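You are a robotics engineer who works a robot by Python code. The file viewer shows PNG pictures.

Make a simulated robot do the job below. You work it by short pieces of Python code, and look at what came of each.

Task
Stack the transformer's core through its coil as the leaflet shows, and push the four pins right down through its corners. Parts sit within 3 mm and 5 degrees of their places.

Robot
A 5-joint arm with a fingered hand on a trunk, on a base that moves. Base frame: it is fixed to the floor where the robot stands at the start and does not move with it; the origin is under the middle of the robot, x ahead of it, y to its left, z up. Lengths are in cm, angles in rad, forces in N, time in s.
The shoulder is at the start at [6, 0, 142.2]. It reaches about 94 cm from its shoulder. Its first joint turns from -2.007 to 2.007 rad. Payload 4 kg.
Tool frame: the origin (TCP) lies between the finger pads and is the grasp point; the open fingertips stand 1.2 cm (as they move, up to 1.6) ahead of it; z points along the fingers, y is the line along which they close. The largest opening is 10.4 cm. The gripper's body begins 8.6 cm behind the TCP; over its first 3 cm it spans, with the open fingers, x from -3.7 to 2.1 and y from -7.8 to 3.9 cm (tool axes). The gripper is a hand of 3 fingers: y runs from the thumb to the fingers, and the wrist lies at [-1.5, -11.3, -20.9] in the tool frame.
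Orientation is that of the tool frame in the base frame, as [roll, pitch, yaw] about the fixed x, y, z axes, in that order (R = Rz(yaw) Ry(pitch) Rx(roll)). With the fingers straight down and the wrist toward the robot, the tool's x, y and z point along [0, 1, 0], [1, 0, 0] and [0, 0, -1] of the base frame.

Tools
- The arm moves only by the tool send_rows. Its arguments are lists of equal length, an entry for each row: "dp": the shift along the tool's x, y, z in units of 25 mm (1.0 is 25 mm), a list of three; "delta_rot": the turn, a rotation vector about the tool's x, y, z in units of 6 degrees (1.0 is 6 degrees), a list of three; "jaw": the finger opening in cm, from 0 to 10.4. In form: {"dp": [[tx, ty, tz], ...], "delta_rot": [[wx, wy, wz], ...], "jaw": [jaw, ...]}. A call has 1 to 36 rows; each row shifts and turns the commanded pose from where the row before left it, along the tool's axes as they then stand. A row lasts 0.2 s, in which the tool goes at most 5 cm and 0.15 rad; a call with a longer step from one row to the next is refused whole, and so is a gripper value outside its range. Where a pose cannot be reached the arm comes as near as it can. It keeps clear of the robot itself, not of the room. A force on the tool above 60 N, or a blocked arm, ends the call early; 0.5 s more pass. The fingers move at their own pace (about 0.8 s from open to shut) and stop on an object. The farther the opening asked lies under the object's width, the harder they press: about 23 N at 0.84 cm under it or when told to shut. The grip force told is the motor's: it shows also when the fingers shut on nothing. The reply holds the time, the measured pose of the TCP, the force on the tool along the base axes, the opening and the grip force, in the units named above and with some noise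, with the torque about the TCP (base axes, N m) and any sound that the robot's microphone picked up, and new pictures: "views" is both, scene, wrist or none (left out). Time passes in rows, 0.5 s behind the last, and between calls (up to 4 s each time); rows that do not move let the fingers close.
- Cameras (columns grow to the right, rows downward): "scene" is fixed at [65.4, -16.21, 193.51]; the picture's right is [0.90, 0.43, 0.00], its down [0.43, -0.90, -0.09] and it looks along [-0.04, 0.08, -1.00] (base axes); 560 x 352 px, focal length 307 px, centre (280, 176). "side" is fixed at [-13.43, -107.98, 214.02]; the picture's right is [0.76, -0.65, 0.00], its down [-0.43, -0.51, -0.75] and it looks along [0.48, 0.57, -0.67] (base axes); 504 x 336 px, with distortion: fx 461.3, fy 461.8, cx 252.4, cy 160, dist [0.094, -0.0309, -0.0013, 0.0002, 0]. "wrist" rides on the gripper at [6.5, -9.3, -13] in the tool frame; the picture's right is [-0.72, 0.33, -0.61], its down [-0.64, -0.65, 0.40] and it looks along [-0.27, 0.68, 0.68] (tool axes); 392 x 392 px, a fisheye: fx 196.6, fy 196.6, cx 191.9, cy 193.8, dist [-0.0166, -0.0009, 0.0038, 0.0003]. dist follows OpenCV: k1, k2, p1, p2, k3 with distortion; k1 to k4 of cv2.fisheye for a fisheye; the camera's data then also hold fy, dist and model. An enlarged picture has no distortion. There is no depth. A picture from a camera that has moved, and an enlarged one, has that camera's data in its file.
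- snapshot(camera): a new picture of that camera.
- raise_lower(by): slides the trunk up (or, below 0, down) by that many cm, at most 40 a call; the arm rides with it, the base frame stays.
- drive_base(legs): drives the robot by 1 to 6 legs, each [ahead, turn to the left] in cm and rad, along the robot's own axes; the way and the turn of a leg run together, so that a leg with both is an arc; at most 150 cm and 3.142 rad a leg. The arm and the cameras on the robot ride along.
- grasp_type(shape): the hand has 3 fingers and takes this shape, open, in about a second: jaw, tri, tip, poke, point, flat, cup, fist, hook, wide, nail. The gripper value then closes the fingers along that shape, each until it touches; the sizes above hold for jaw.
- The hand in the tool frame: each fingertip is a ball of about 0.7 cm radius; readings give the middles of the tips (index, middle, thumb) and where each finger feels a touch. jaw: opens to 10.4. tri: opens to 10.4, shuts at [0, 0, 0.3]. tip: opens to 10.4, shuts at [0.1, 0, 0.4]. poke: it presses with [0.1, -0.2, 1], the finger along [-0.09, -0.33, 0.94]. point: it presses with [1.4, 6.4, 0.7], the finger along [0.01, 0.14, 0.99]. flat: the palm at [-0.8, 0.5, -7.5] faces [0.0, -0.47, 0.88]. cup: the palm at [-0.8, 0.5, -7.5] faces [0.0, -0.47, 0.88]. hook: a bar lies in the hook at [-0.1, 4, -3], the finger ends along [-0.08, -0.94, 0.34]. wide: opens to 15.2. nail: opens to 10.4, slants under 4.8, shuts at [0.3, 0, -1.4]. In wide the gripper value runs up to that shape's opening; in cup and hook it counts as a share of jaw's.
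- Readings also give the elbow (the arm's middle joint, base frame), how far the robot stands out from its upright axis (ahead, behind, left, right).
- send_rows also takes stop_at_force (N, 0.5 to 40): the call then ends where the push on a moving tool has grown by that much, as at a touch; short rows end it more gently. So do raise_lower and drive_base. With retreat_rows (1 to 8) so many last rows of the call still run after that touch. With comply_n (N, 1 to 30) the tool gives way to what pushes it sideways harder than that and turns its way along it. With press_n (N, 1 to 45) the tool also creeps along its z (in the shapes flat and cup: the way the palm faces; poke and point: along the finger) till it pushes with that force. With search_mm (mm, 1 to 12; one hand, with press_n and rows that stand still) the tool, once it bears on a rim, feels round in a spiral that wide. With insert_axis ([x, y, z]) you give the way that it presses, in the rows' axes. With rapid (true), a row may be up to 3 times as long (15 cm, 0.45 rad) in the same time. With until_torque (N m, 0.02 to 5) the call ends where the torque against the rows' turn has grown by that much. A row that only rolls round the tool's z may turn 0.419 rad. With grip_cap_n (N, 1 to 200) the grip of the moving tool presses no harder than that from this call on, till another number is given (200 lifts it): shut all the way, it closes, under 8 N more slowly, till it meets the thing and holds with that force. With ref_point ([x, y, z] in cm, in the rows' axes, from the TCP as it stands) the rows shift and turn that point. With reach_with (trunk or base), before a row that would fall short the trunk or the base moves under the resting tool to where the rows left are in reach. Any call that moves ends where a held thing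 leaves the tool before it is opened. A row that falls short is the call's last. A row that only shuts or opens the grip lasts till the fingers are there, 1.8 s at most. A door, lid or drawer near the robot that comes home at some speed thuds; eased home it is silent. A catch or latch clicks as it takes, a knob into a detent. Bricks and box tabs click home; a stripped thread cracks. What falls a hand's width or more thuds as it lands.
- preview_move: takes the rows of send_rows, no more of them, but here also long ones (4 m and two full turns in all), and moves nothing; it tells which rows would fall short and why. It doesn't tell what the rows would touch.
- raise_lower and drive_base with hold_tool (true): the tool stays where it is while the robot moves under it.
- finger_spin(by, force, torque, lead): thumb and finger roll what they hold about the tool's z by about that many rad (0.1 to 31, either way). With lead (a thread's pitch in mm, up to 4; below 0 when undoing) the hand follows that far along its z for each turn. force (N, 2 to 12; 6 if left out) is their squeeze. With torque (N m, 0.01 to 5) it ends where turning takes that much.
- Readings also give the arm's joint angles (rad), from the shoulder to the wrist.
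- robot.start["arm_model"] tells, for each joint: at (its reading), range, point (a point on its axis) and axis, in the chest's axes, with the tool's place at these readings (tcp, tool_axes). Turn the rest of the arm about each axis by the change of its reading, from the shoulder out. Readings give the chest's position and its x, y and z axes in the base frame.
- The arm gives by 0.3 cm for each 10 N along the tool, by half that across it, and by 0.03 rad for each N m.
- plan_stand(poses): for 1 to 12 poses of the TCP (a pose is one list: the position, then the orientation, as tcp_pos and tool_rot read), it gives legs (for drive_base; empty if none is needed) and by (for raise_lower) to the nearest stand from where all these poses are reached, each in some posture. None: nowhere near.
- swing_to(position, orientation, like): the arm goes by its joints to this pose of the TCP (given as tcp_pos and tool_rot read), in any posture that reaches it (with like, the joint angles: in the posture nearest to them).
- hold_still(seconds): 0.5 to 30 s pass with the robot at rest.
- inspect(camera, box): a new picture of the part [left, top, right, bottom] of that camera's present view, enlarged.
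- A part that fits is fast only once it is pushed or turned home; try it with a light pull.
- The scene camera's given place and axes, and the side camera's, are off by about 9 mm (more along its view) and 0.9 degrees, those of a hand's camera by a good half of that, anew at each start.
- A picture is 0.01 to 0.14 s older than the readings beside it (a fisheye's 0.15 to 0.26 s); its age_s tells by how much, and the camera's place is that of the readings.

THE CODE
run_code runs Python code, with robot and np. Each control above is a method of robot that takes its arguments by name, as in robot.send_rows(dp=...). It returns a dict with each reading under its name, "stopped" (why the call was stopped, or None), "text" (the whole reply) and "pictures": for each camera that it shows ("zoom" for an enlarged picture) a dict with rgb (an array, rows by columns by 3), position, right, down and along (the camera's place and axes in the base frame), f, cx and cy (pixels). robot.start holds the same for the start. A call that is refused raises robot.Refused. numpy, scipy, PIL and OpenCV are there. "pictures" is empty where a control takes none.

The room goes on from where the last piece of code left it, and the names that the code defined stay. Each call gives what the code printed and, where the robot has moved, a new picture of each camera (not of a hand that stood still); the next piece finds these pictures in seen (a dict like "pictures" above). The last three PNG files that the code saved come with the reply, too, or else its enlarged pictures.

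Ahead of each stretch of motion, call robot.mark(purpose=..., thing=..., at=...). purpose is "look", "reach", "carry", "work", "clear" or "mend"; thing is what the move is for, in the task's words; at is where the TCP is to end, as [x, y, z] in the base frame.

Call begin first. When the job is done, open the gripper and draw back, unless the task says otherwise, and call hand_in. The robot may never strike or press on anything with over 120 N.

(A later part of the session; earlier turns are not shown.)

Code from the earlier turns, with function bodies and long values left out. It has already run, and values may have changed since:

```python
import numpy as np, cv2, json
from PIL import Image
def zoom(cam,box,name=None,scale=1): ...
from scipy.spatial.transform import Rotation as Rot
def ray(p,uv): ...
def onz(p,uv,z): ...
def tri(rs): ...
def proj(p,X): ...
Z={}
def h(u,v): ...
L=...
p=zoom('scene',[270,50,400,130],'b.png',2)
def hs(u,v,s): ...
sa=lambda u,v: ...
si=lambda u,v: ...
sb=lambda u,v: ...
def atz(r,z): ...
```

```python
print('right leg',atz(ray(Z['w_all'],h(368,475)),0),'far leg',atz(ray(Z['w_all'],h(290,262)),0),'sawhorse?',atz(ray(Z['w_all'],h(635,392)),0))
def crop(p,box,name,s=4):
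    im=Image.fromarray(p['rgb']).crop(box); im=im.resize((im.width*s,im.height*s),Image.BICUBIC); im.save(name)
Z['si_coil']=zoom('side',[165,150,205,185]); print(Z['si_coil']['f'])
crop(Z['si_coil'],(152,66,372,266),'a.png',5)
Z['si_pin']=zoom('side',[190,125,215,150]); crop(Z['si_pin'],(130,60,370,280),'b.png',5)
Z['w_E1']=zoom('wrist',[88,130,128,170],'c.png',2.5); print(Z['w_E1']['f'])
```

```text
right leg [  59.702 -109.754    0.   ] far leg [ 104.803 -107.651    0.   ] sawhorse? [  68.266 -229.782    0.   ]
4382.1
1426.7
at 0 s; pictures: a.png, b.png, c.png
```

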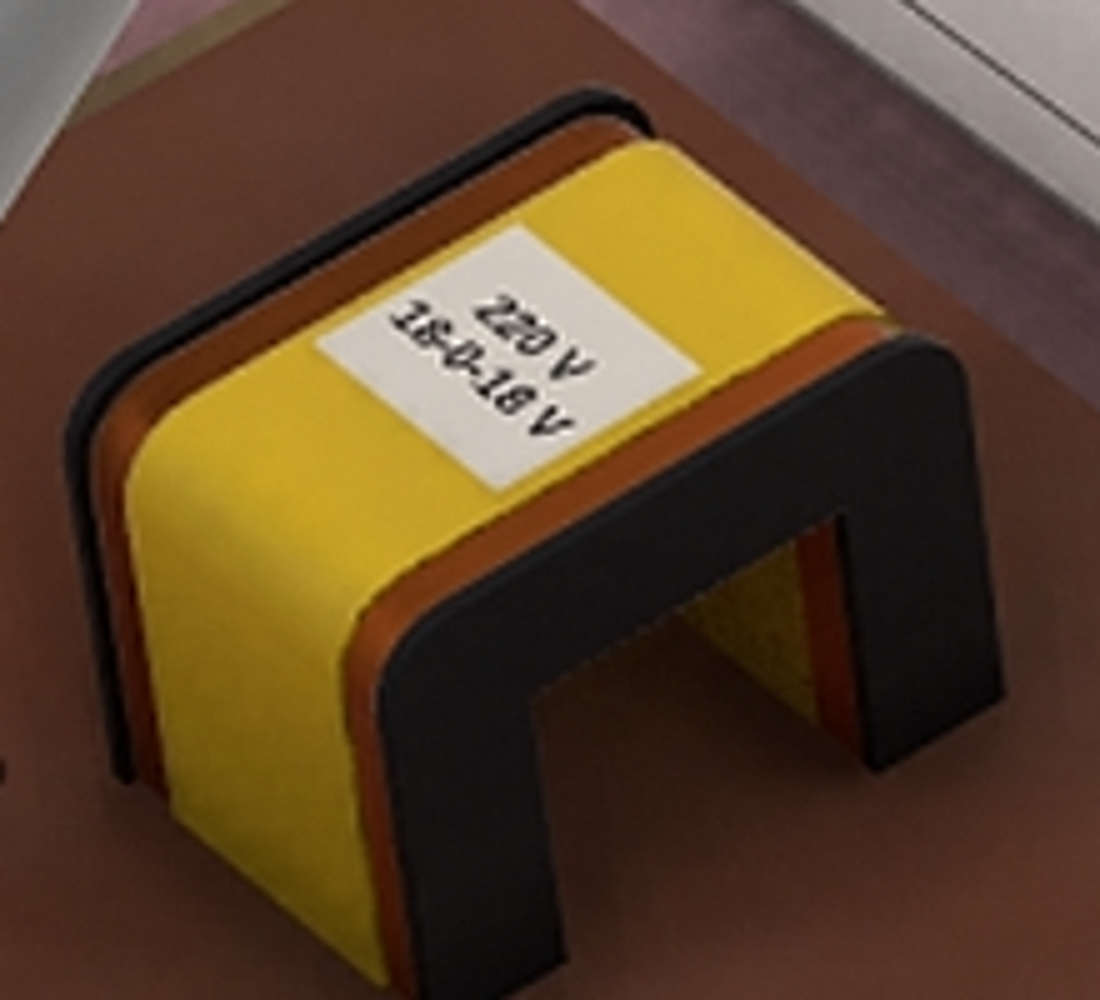

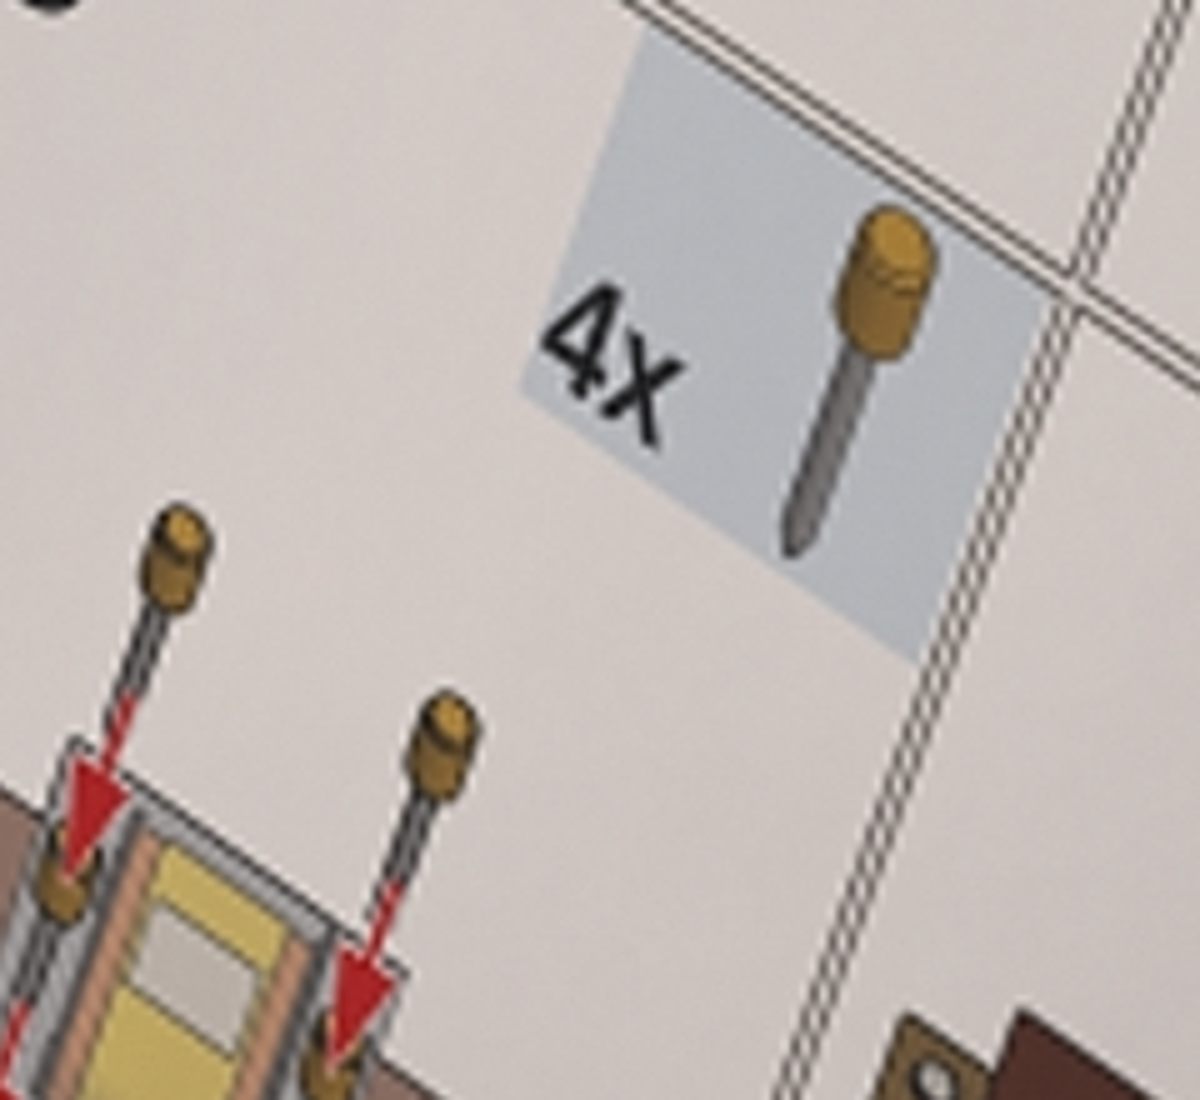

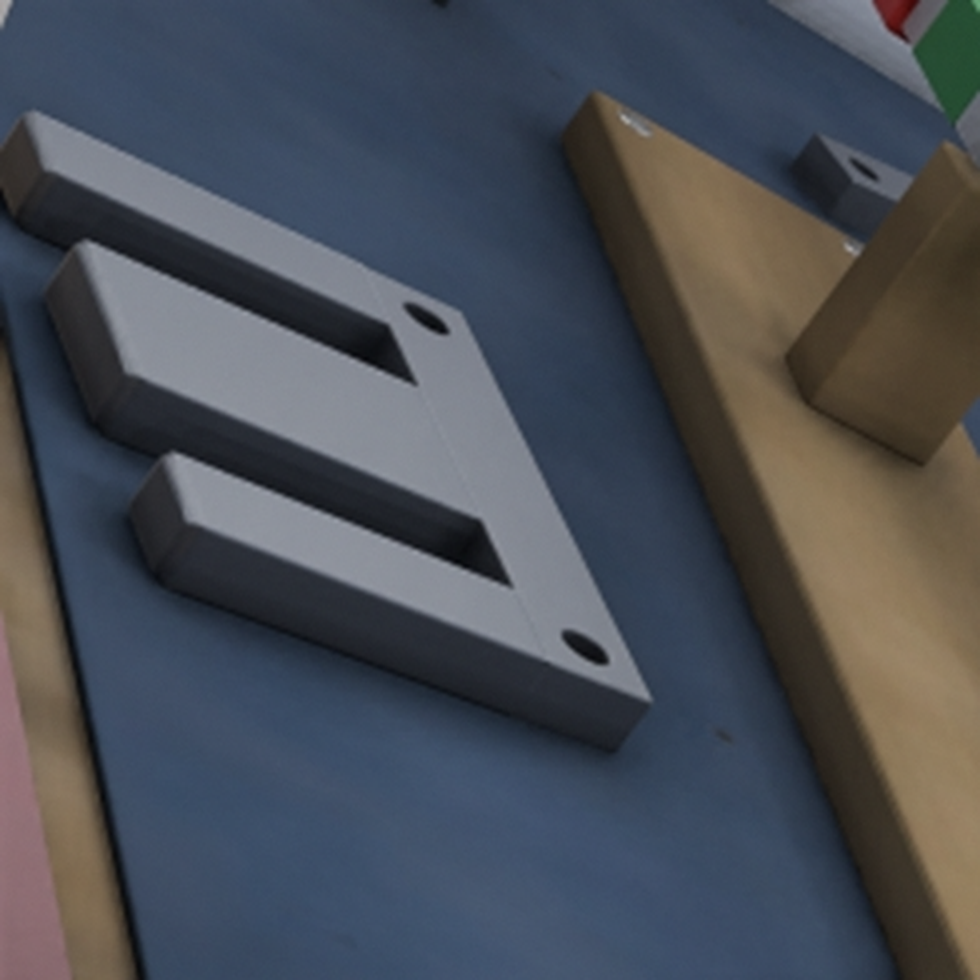

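```python
p=Z['w_E1']; zt=80.8
P={k:onz(p,hs(*uv,2.5),zt) for k,uv in dict(ha=(585,647),hb=(426,318),ca=(651,703),cb=(460,309),w1=(513,587),w2=(483,519),w3=(417,385),w4=(388,325),t1=(185,524),t2=(168,453),t3=(128,374),t4=(84,241),t5=(48,174),t6=(33,113)).items()}
ex=(P['hb']-P['ha']);d=np.linalg.norm(ex);ex/=d;ey=np.cross([0,0,1],ex);c=(P['ha']+P['hb'])/2
print(d,np.degrees(np.arctan2(ex[1],ex[0])),c)
for k,v in P.items(): print(k,(v-c)@ex,(v-c)@ey)
def height(p,top_uv,base):
    o,v=ray(p,top_uv); t=((base[:2]-o[:2])@v[:2])/(v[:2]@v[:2]); return (o+t*v)
print('thick',height(p,hs(617,750,2.5),P['ca'])-P['ca'])
print('hole dia',np.linalg.norm(onz(p,hs(562,635,2.5),zt)-onz(p,hs(608,660,2.5),zt)))
p=Z['si_coil']; g=lambda u,v:(152+(u+.5)/5-.5,66+(v+.5)/5-.5); zb=82.7
B={k:onz(p,g(*uv),zb) for k,uv in dict(fo=(1004,696),fi=(877,772),ni=(566,962),nb=(120,782),fi2=(866,765)).items()}
for k,v in B.items(): print(k,v)
print('tunnel',np.linalg.norm(B['fi']-B['ni']),'wall',np.linalg.norm(B['fi']-B['fo']),'h',height(p,g(846,514),B['fi'])-B['fi'])
mid=(B['fi']+B['ni'])/2; print('top',height(p,g(660,470),mid)-mid)
Z['sc_coil']=zoom('scene',[278,95,312,130],'a.png',2); print(Z['sc_coil']['f'])
Z['sc_E1']=zoom('scene',[278,200,312,234],'b.png',2)
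Z['w_pins']=zoom('wrist',[50,135,90,175],'c.png',2.5)
```

```text
8.369126523942372 9.034426813028343 [ 73.708 -19.44   80.8  ]
ha -4.184563261971194 2.886579864025407e-15
hb 4.18456326197118 2.886579864025407e-15
ca -5.0580759777621935 -0.736659373726065
cb 5.0717983245526765 -0.800207171581465
w1 -3.2701295555432 0.8076018672450538
w2 -1.6045853526447034 0.7670517906099854
w3 1.754194737255719 0.8165494405185231
w4 3.3387680060609566 0.8289228805862066
t1 -5.071466207109136 5.755634334192316
t2 -3.38487597409825 5.583961845865302
t3 -1.664814909347661 5.709125500903327
t4 1.674678267304769 5.560656546221191
t5 3.258514856681474 5.705715713634707
t6 5.009796333234005 5.549949911684029
thick [-0.001 -0.002 -0.883]
hole dia 0.6701524114455856
fo [58.732 13.858 82.7  ]
fi [57.33  13.777 82.7  ]
ni [53.916 13.542 82.7  ]
nb [52.223 17.928 82.7  ]
fi2 [57.308 13.912 82.7  ]
tunnel 3.422615951074107 wall 1.4035288817258673 h [-0.004  0.002  3.062]
top [-0.092  0.052  4.693]
3085.2
at 0 s; pictures: a.png, b.png, c.png
```

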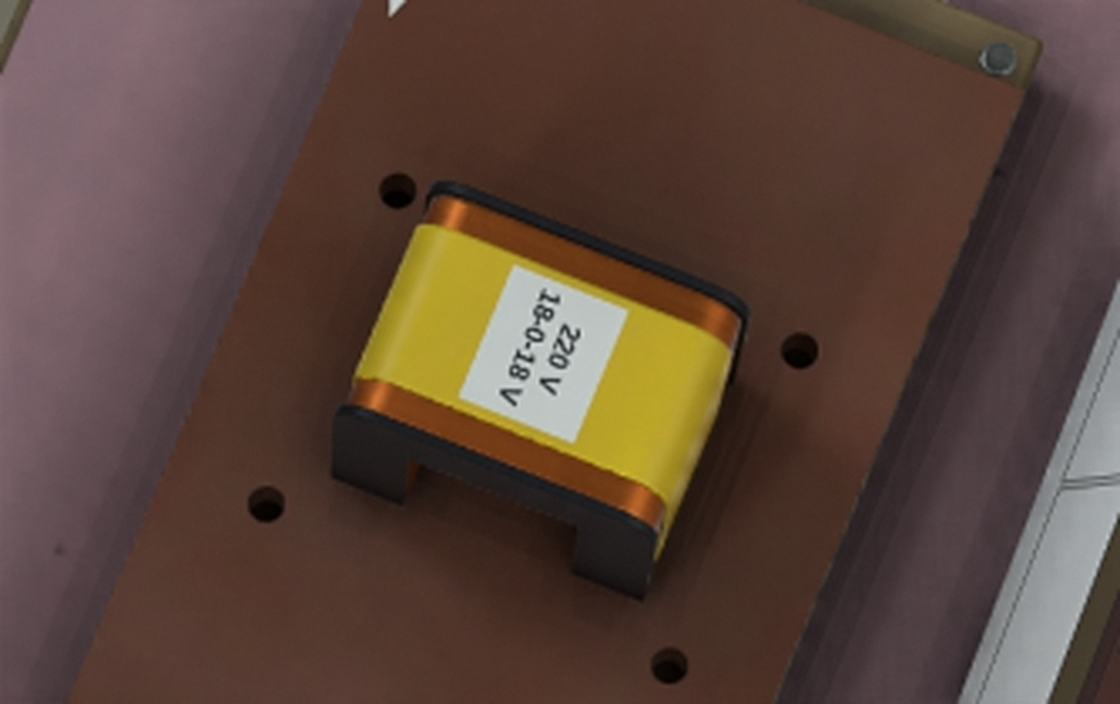

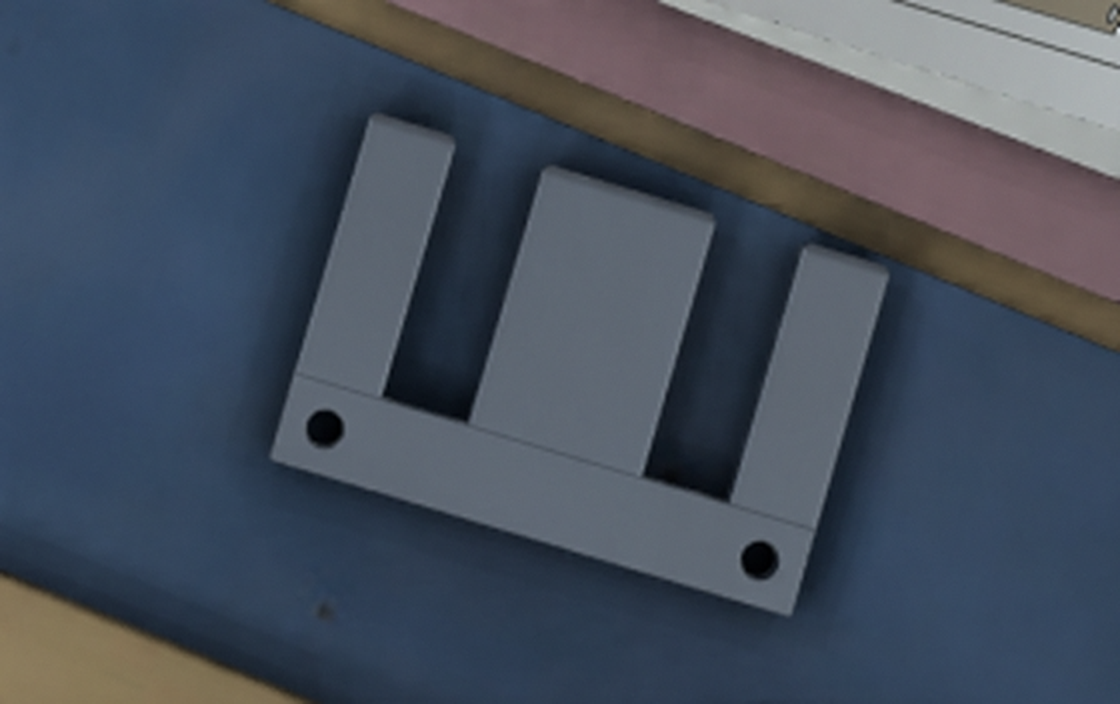

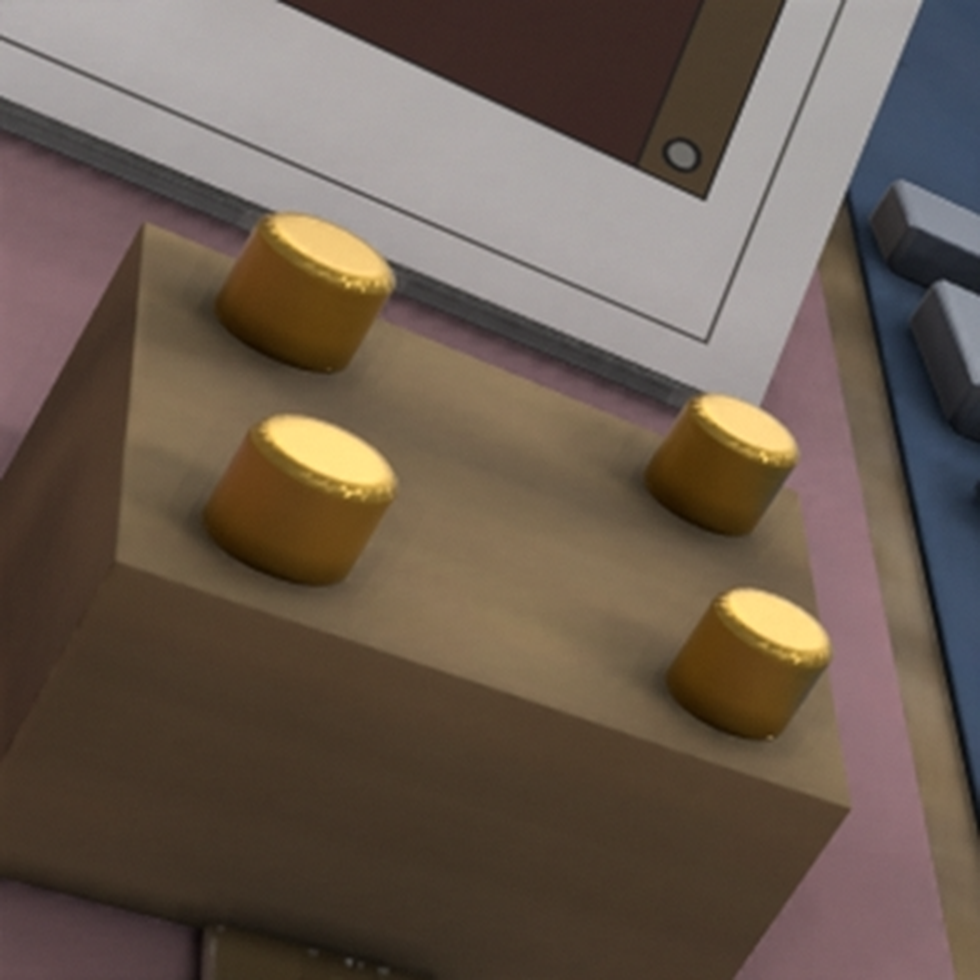

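```python
def aty(r,y): return r[0]+r[1]*(y-r[0][1])/r[1][1]
for y in (-8,-12): 
    print(y,'collar',aty(sb(150,675),y),aty(sb(303,590),y),'upper col',aty(sb(165,637),y),aty(sb(280,565),y),'chest',aty(sb(152,245),y),aty(sb(385,125),y))
Z['sc_rob']=zoom('scene',[130,60,250,185],'a.png',2)
Z['si_rob']=zoom('side',[80,140,200,245],'b.png',2.3)
Z['si_back']=zoom('side',[245,130,320,200],'c.png',2.3)
```

```text
-8 collar [-15.376  -8.     83.44 ] [-3.509 -8.    82.729] upper col [-13.301  -8.     86.475] [-4.237 -8.    86.911] chest [ -3.122  -8.    122.283] [ 13.149  -8.    122.792]
-12 collar [-15.298 -12.     88.664] [ -3.906 -12.     87.982] upper col [-13.306 -12.     91.578] [ -4.605 -12.     91.997] chest [ -3.534 -12.    125.953] [ 12.086 -12.    126.442]
at 0 s; pictures: a.png, b.png, c.png
```

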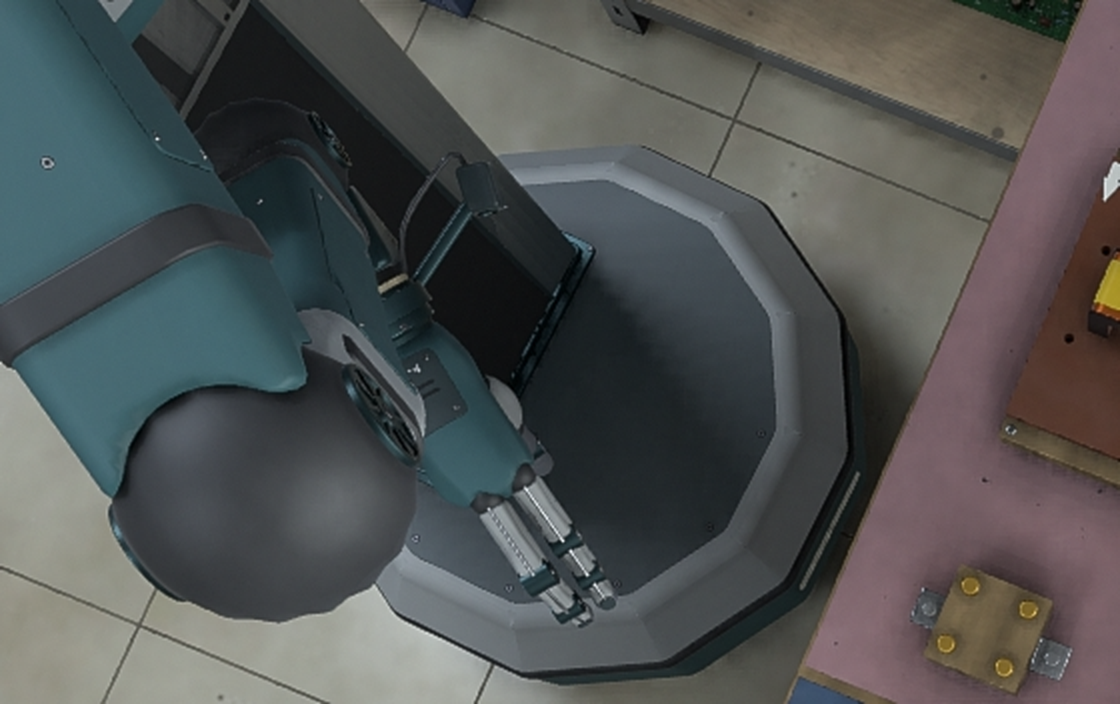

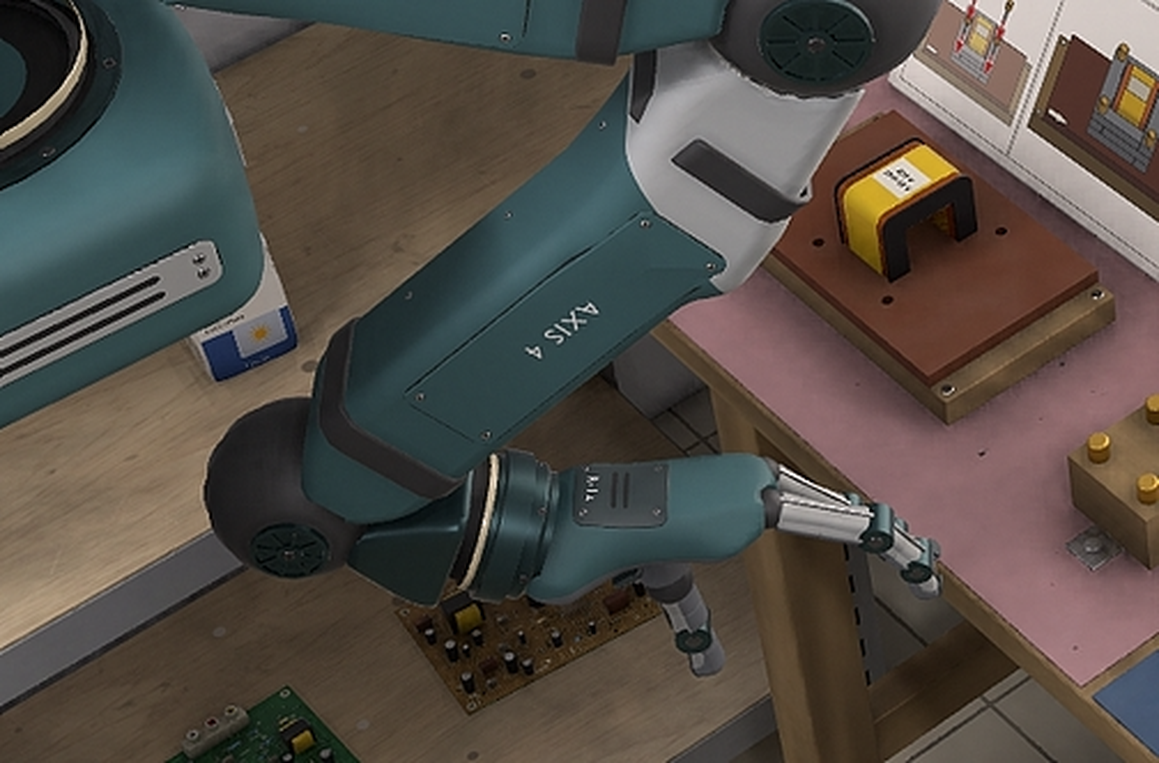

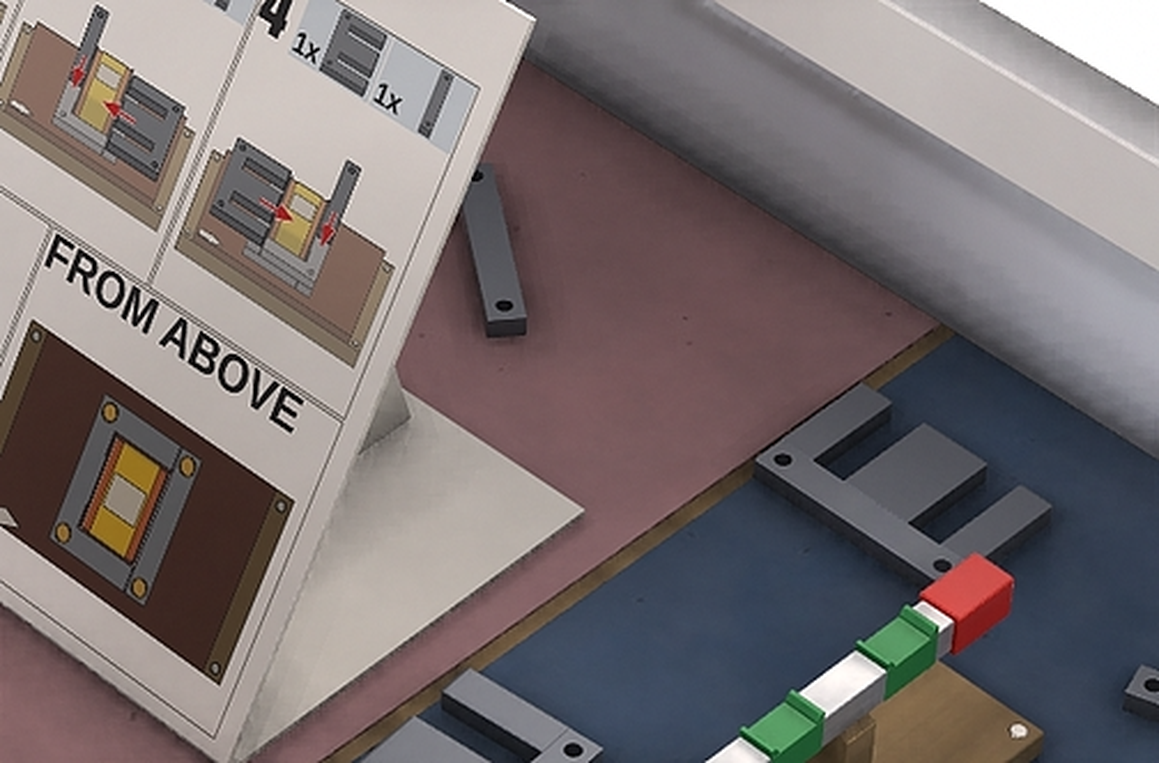

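```python
open('/workdir/kin.py','w').write('''
import numpy as np
from scipy.spatial.transform import Rotation as Rot
def Rz(a): c,s=np.cos(a),np.sin(a); return np.array([[c,-s,0],[s,c,0],[0,0,1.]])
def Ry(a): c,s=np.cos(a),np.sin(a); return np.array([[c,0,s],[0,1.,0],[-s,0,c]])
def Rx(a): c,s=np.cos(a),np.sin(a); return np.array([[1.,0,0],[0,c,-s],[0,s,c]])
def wrap(a): return (a+np.pi)%(2*np.pi)-np.pi
class Arm:
    def __init__(s,m):
        at=np.array(m['at']);pt=np.array(m['point'])
        s.rng=np.array(m['range'])
        A=-at[0];P=at[1]+at[3]+at[5]-np.pi/2
        R0=np.array(m['tool_axes']).T; U,_,V=np.linalg.svd(R0);R0=U@V
        s.T=(Rz(A)@Ry(P)@Rx(at[6])).T@R0
        s.w=R0.T@(pt[5]-np.array(m['tcp']))
        e=Rz(A).T@(pt[3]-pt[1]);f=Rz(A).T@(pt[5]-pt[3])
        s.L1=np.hypot(e[0],e[2]);s.L2=np.hypot(f[0],f[2])
        s.o1=np.arctan2(-e[2],e[0])-(at[1]-np.pi/2);s.o2=np.arctan2(-f[2],f[0])-(at[1]+at[3]-np.pi/2)
    def R(s,A,P,ph): return Rz(A)@Ry(P)@Rx(ph)@s.T
    def ang(s,R,Ahint):
        M=R@s.T.T;a=M[:,0]
        A=np.arctan2(a[1],a[0])
        if np.hypot(a[0],a[1])<0.25: A=Ahint
        elif abs(wrap(A-Ahint))>np.pi/2: A=wrap(A+np.pi)
        M=Rz(A).T@M;P=np.arctan2(-M[2,0],M[0,0]);M=Ry(P).T@M
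        return A,P,np.arctan2(M[2,1],M[1,1])
    def fk(s,q,S,hd):
        A=hd-q[0];a1=q[1]-np.pi/2+s.o1;a2=q[1]+q[3]-np.pi/2+s.o2;P=q[1]+q[3]+q[5]-np.pi/2
        W=S+Rz(A)@np.array([s.L1*np.cos(a1)+s.L2*np.cos(a2),0,-s.L1*np.sin(a1)-s.L2*np.sin(a2)])
        R=s.R(A,P,q[6]);return W-R@s.w,R
    def ik(s,X,P,ph,S,hd):
        X=np.asarray(X,float);o=Ry(P)@Rx(ph)@s.T@s.w;d=X-S
        A=np.arctan2(d[1],d[0])+np.arcsin(np.clip(o[1]/np.hypot(d[0],d[1]),-1,1))
        R=s.R(A,P,ph);W=X+R@s.w;v=Rz(A).T@(W-S);D=np.hypot(v[0],v[2])
        c=(D*D-s.L1**2-s.L2**2)/(2*s.L1*s.L2);b=np.arccos(np.clip(c,-1,1))
        a1=np.arctan2(-v[2],v[0])-np.arctan2(s.L2*np.sin(b),s.L1+s.L2*np.cos(b));a2=a1+b
        q2=a1-s.o1+np.pi/2;q4=a2-s.o2+np.pi/2-q2
        q=np.array([wrap(hd-A),q2,0,q4,0,P+np.pi/2-q2-q4,ph])
        ok=(c<0.995) and np.all(q>=s.rng[:,0]-1e-9) and np.all(q<=s.rng[:,1]+1e-9)
        return dict(q=q,R=R,A=A,W=W,D=D,ok=bool(ok),X=X,S=S,P=P,ph=ph)
    def flat(s,th,flip=False):
        # pitch and roll for a level closing axis, tool leaning by th about it; psi = closing axis azimuth minus arm azimuth
        R=np.array([[0,1.,0],[1,0,0],[0,0,-1]])@Ry(th)
        A,P,ph=s.ang(R,0.)
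        if flip: P=np.pi-P;ph=ph-np.pi*np.sign(ph if ph else 1)
        return P,ph,-A
''')
import sys; sys.path.insert(0,'/workdir')
from kin import *
arm=Arm(robot.start['arm_model']); print(arm.T,arm.w,arm.L1,arm.L2,arm.o1,arm.o2)
def state(r):
    ax=np.array(r['chest axes']); hd=np.arctan2(ax[0,1],ax[0,0]); S=np.array(r['chest position'])+Rz(hd)@np.array([6,0,0.01])
    return dict(X=np.array(r['tcp_pos']),R=Rot.from_euler('xyz',r['tool_rot']).as_matrix(),S=S,hd=hd,q=np.array(r['joint angles']))
s=state(robot.start); X,R=arm.fk(s['q'],s['S'],s['hd']); print(X,s['X'],Rot.from_matrix(R).as_euler('xyz'))
for th in (0,5,10,20,30,40,-10): print(th,np.degrees(arm.flat(np.radians(th))),np.degrees(arm.flat(np.radians(th),True)))
Z['si_f']=zoom('side',[160,200,195,235],'a.png',2.2)
Z['w_th']=zoom('wrist',[130,255,185,310],'b.png',2.2)
Z['w_fi']=zoom('wrist',[180,155,235,210],'c.png',2.2)
print([ (k,v) for k,v in robot.snapshot(camera='scene').items() if k!='pictures'])
```

```text
[[-0.     0.602  0.799]
 [ 1.    -0.     0.   ]
 [ 0.     0.799 -0.602]] [ -1.516 -11.345 -20.924] 34.13699742178661 35.65602747794891 0.10969612919426444 -0.10521640118910147
[ 30.936 -14.081  95.504] [ 30.86 -13.94  95.6 ] [ 2.646 -0.04   0.98 ]
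0 [52.999 -0.006  0.004] [127.001 179.994   0.004]
5 [52.711  8.265 -6.594] [ 127.289 -171.735   -6.594]
10 [ 51.86   16.324 -12.973] [ 128.14  -163.676  -12.973]
20 [ 48.632  31.159 -24.409] [ 131.368 -148.841  -24.409]
30 [ 43.761  43.806 -33.562] [ 136.239 -136.194  -33.562]
40 [ 37.72   54.347 -40.462] [ 142.28  -125.653  -40.462]
-10 [ 51.859 -16.336  12.98 ] [128.141 163.664  12.98 ]
[('stopped', None), ('text', 'taken'), ('taken', '')]
at 0 s; pictures: a.png, b.png, c.png
```

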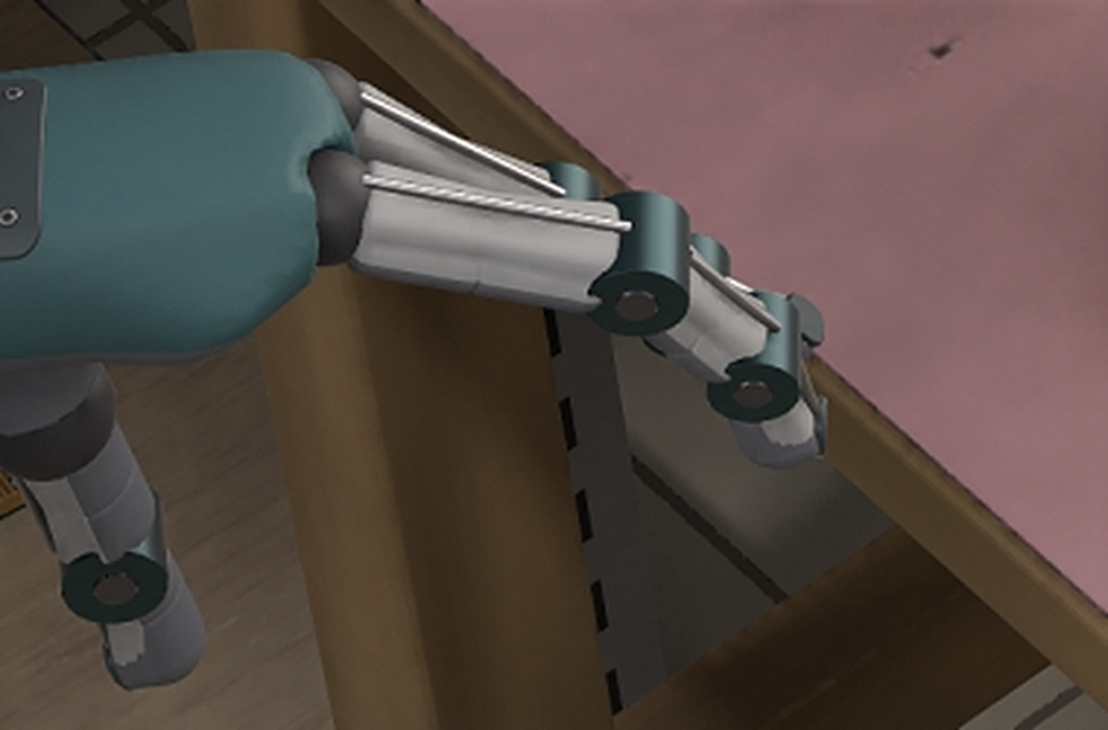

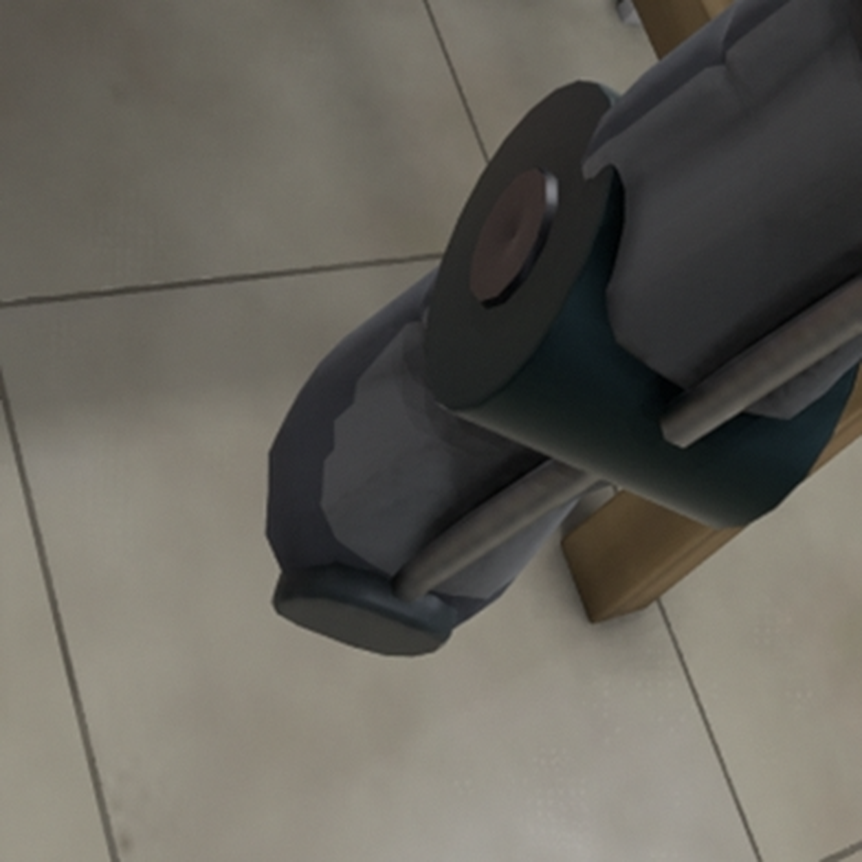

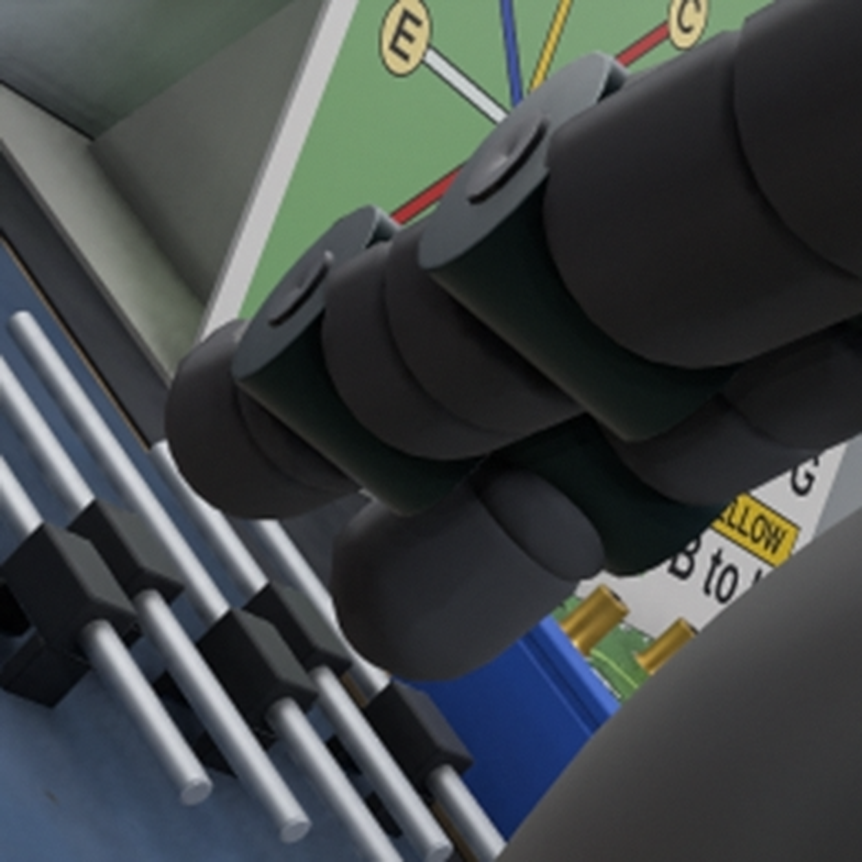

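```python
Z['si_win']=zoom('side',[235,80,275,115],'a.png',2)
Z['sc_win']=zoom('scene',[405,105,450,150],'b.png',2)
print(tri([ray(Z['sc4'],h(826,215)),si(618,250)]), tri([ray(Z['sc4'],h(930,215)),si(642,230)]))
print('shelf corner', tri([sa(830,45),si(378,215)]))
for z in (12,55,98): print(z,atz(sb(315,595),z),atz(sb(680,355),z),atz(sb(190,360),z),atz(sb(360,248),z))
```

```text
(array([96.865, 23.292, 95.694]), [1.9141982871655159, 1.914198287165503]) (array([101.345,  23.76 ,  97.749]), [0.7226676136780776, 0.722667613678035])
shelf corner (array([ 62.47 ,  46.333, 105.173]), [1.722942092858624, 1.7229420928586576])
12 [ 2.64  44.291 12.   ] [55.644 47.151 12.   ] [ 5.255 88.64  12.   ] [31.486 92.668 12.   ]
55 [-0.78 11.88 55.  ] [40.942 14.131 55.   ] [ 1.278 46.789 55.   ] [21.925 49.96  55.   ]
98 [ -4.201 -20.531  98.   ] [ 26.239 -18.889  98.   ] [-2.699  4.939 98.   ] [12.365  7.252 98.   ]
at 0 s; pictures: a.png, b.png
```

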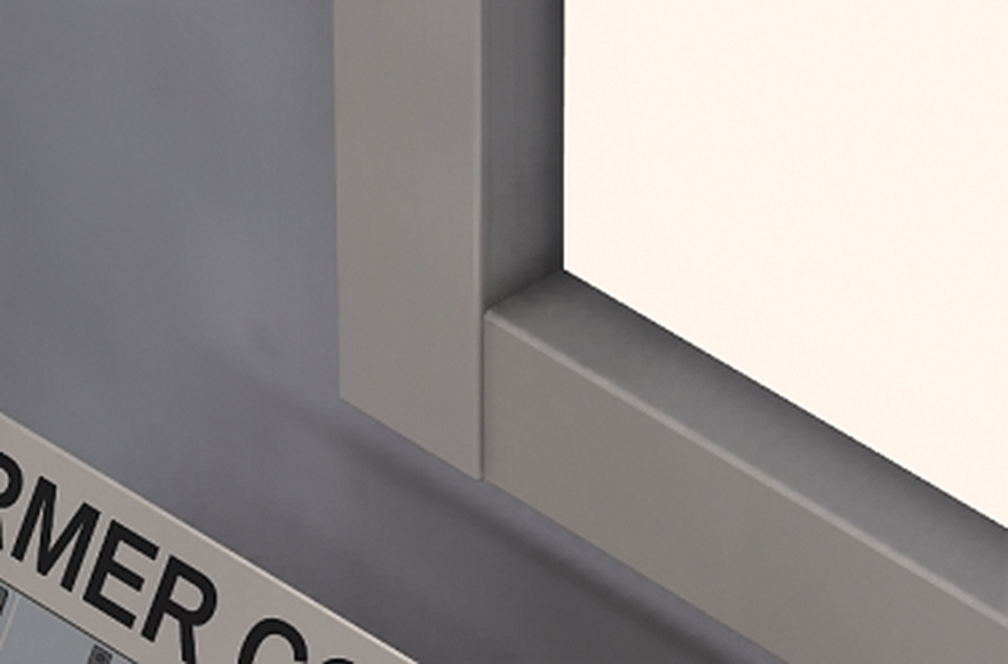

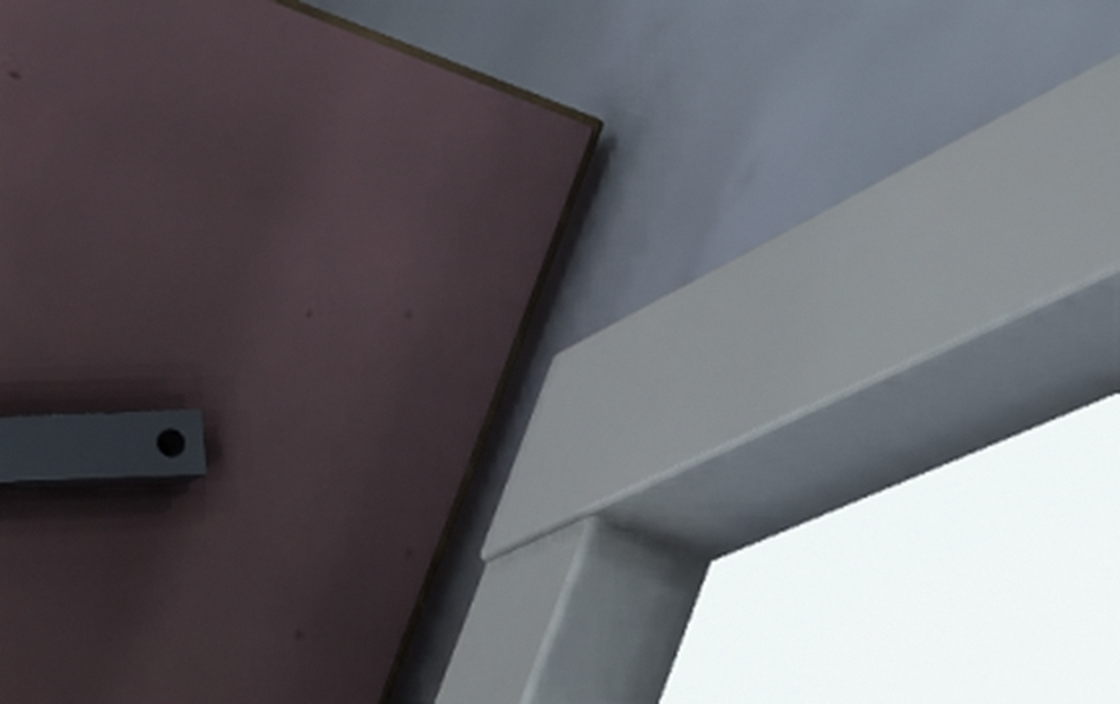

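```python
for a,b in [((557,355),(341,396)),((483,557),(482,479)),((595,516),(487,315)),((710,561),(564,270))]:
    print(tri([ray(Z['sc_win'],h(*a)),ray(Z['si_win'],h(*b))]))
open('/workdir/col.py','w').write('''
import numpy as np
from kin import *
def seg(a,b,r0,r1,n):
    t=np.linspace(0,1,n)[:,None];return np.hstack([np.array(a)*(1-t)+np.array(b)*t,r0*(1-t)+r1*t])
def handsph(w):
    y=w/2+0.7
    return np.vstack([seg([-1.5,-11.3,-20.9],[-1.5,-4.6,-12],5,4.0,5),seg([-0.8,-3,-11],[-0.5,1.5,-9],3.2,2.6,3),
      seg([-0.3,2.5,-8],[-0.3,max(y,3.5),-4],2,2,4),seg([-0.3,max(y,3.5),-4],[-0.3,y,-1.6],2,1.7,3),
      seg([0.5,-5.3,-11],[0,-max(y,3),-4],2.3,1.2,4),seg([0,-max(y,3),-4],[0,-y,-1],1.2,1,3),
      seg([6.5,-9.3,-13],[7.2,-11,-14.7],2.2,2.4,2),seg([2,-8,-15],[6,-10,-14.5],1.2,1.2,3),[[7.5,-13,-16.5,1.5]]])
def robsph(k,w):
    H=handsph(w);Hw=np.hstack([k['X']+H[:,:3]@k['R'].T,H[:,3:]])
    q=k['q'];A=k['A'];d=lambda a:Rz(A)@np.array([np.cos(a),0,-np.sin(a)])
    S=k['S'];W=k['W'];E=S+34.137*d(q[1]-np.pi/2+0.1097)
    return np.vstack([Hw,seg(W,W-33*d(q[1]+q[3]-np.pi/2),5.2,6,12),seg(S,S+32*d(q[1]-np.pi/2),7,6.5,8),[[*E,6.5]]])
def box(P,c,R,hs):
    l=np.abs((P-np.array(c))@R)-np.array(hs);return np.linalg.norm(np.maximum(l,0),axis=1)+np.minimum(l.max(1),0)
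_a=np.array([67.4,-11.8,80.3]);_b=np.array([64.0,29.8,80.3]);_c=np.array([82.0,-10.3,107.])
_u=(_b-_a)/np.linalg.norm(_b-_a);_v=_c-_a;_v-=_u*(_v@_u);_h=np.linalg.norm(_v);_v/=_h
T3=Rz(np.radians(3))
ENV={'leaflet':((_b+_c)/2,np.stack([_u,_v,np.cross(_u,_v)],1),(20.9,_h/2,0.3)),
 'strut':((79,9,86),Rz(np.radians(4.7)),(4,12,6)),
 'wall':((125.5,-10,120),T3,(20,200,120)),
 'frame':((113.2,-70,145),T3,(7.5,98,58)),
 'rail':((69.2,-28.3,84),T3,(20.8,1.1,4.3)),
 'coil':((55.8,15.5,85),T3,(3.1,2.3,2.3)),
 'plate':((55.8,15.5,81.3),T3,(6,10,1.4)),
 'pins':((55.7,-7.2,82.3),T3,(3.1,3.1,2.4)),
 'dipole':((65,34,82.5),T3,(13,2,3.5)),
 'rods':((66,-59,81),T3,(14,9,2.5)),
 'shelf':((22,65,100),T3,(43,21,100)),
 'leaflet2':((85,-90,93),T3,(12,22,14))}
OFF=np.zeros(3)
def clear(k,w=10.4,skip=()):
    P=robsph(k,w);out={n:float((box(P[:,:3]-OFF,*b)-P[:,3]).min()) for n,b in ENV.items() if n not in skip}
    n=min(out,key=out.get);return round(out[n],1),n
''')
from col import *
import col
def best(X,dirdeg,w=10.4,psis=range(-44,45,4),flips=(False,True),show=True,xmax=51):
    res=[]
    for ps in psis:
        th=np.arcsin(np.tan(np.radians(-ps))*0.602/0.799)
        for fl in flips:
            P,ph,psi=arm.flat(th,fl)
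            if abs(ph)>3.0: continue
            A=wrap(2*(np.radians(dirdeg)-psi))/2
            R=arm.R(A,P,ph);W=np.array(X)+R@arm.w
            for D in range(20,70,3):
                for zs in (125,130,135,142,147):
                    S=np.array([W[0]-D*np.cos(A),W[1]-D*np.sin(A),zs])
                    if S[0]>xmax or S[1]<-80 or S[1]>14 or (S[0]>25 and S[1]>0): continue
                    k=arm.ik(X,P,ph,S,0.)
                    if k['ok']: res.append((clear(k,w),ps,fl,round(np.degrees(A)),np.round(S)))
    res.sort(key=lambda r:-r[0][0]); return res
for nm,X,d,w in [('I1 end',(96.3,-34.8,81.3),-69,10.4),('I1 cross',(96.3,-34.8,81.3),21,3),('I2 end',(91.8,25.3,81.3),27.7,10.4),('I3 end',(93.5,2.7,81.3),56,10.4),('I3 cross',(93.5,2.7,81.3),-34,3),('I2 cross',(91.8,25.3,81.3),117.7,3),('E3 legs',(95.7,-17.7,81.3),3.7,8)]:
    print(nm,best(X,d,w)[:3])
```

```text
(array([98.763, 28.303, 92.589]), [0.45308965249609473, 0.45308965249610045])
(array([99.081, 23.521, 92.594]), [0.38807914693422974, 0.38807914693419404])
(array([99.234, 23.489, 97.218]), [0.4176194029003207, 0.4176194029002715])
(array([101.638,  23.532,  97.428]), [0.4038351759861008, 0.40383517598609125])
I1 end [((1.0, 'rail'), -36, False, -33, array([ 48.,  -8., 125.])), ((1.0, 'rail'), -36, False, -33, array([ 48.,  -8., 130.])), ((1.0, 'rail'), -36, False, -33, array([ 48.,  -8., 135.]))]
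I1 cross [((2.6, 'frame'), 8, False, 13, array([ 48., -47., 125.])), ((2.6, 'frame'), 8, False, 13, array([ 48., -47., 130.])), ((2.6, 'frame'), 8, False, 13, array([ 48., -47., 135.]))]
I2 end [((-2.1, 'leaflet'), -4, False, 32, array([ 51.,  -2., 135.])), ((-2.2, 'leaflet'), -16, False, 44, array([ 51., -18., 135.])), ((-2.2, 'leaflet'), -12, False, 40, array([ 50., -12., 135.]))]
I3 end [((-2.8, 'leaflet'), 4, False, 52, array([ 49., -56., 125.])), ((-2.9, 'leaflet'), 4, False, 52, array([ 49., -56., 130.])), ((-3.0, 'leaflet'), 4, False, 52, array([ 47., -58., 125.]))]
I3 cross [((-4.2, 'leaflet'), -28, False, -6, array([ 23.,   7., 135.])), ((-4.2, 'leaflet'), -28, False, -6, array([ 20.,   7., 125.])), ((-4.2, 'leaflet'), -28, False, -6, array([ 20.,   7., 130.]))]
I2 cross []
E3 legs [((1.2, 'frame'), -20, False, 24, array([ 50., -41., 125.])), ((1.2, 'frame'), -20, False, 24, array([ 50., -41., 130.])), ((1.2, 'frame'), -20, False, 24, array([ 50., -41., 135.]))]
at 0 s; pictures: none, as the robot has not moved
```

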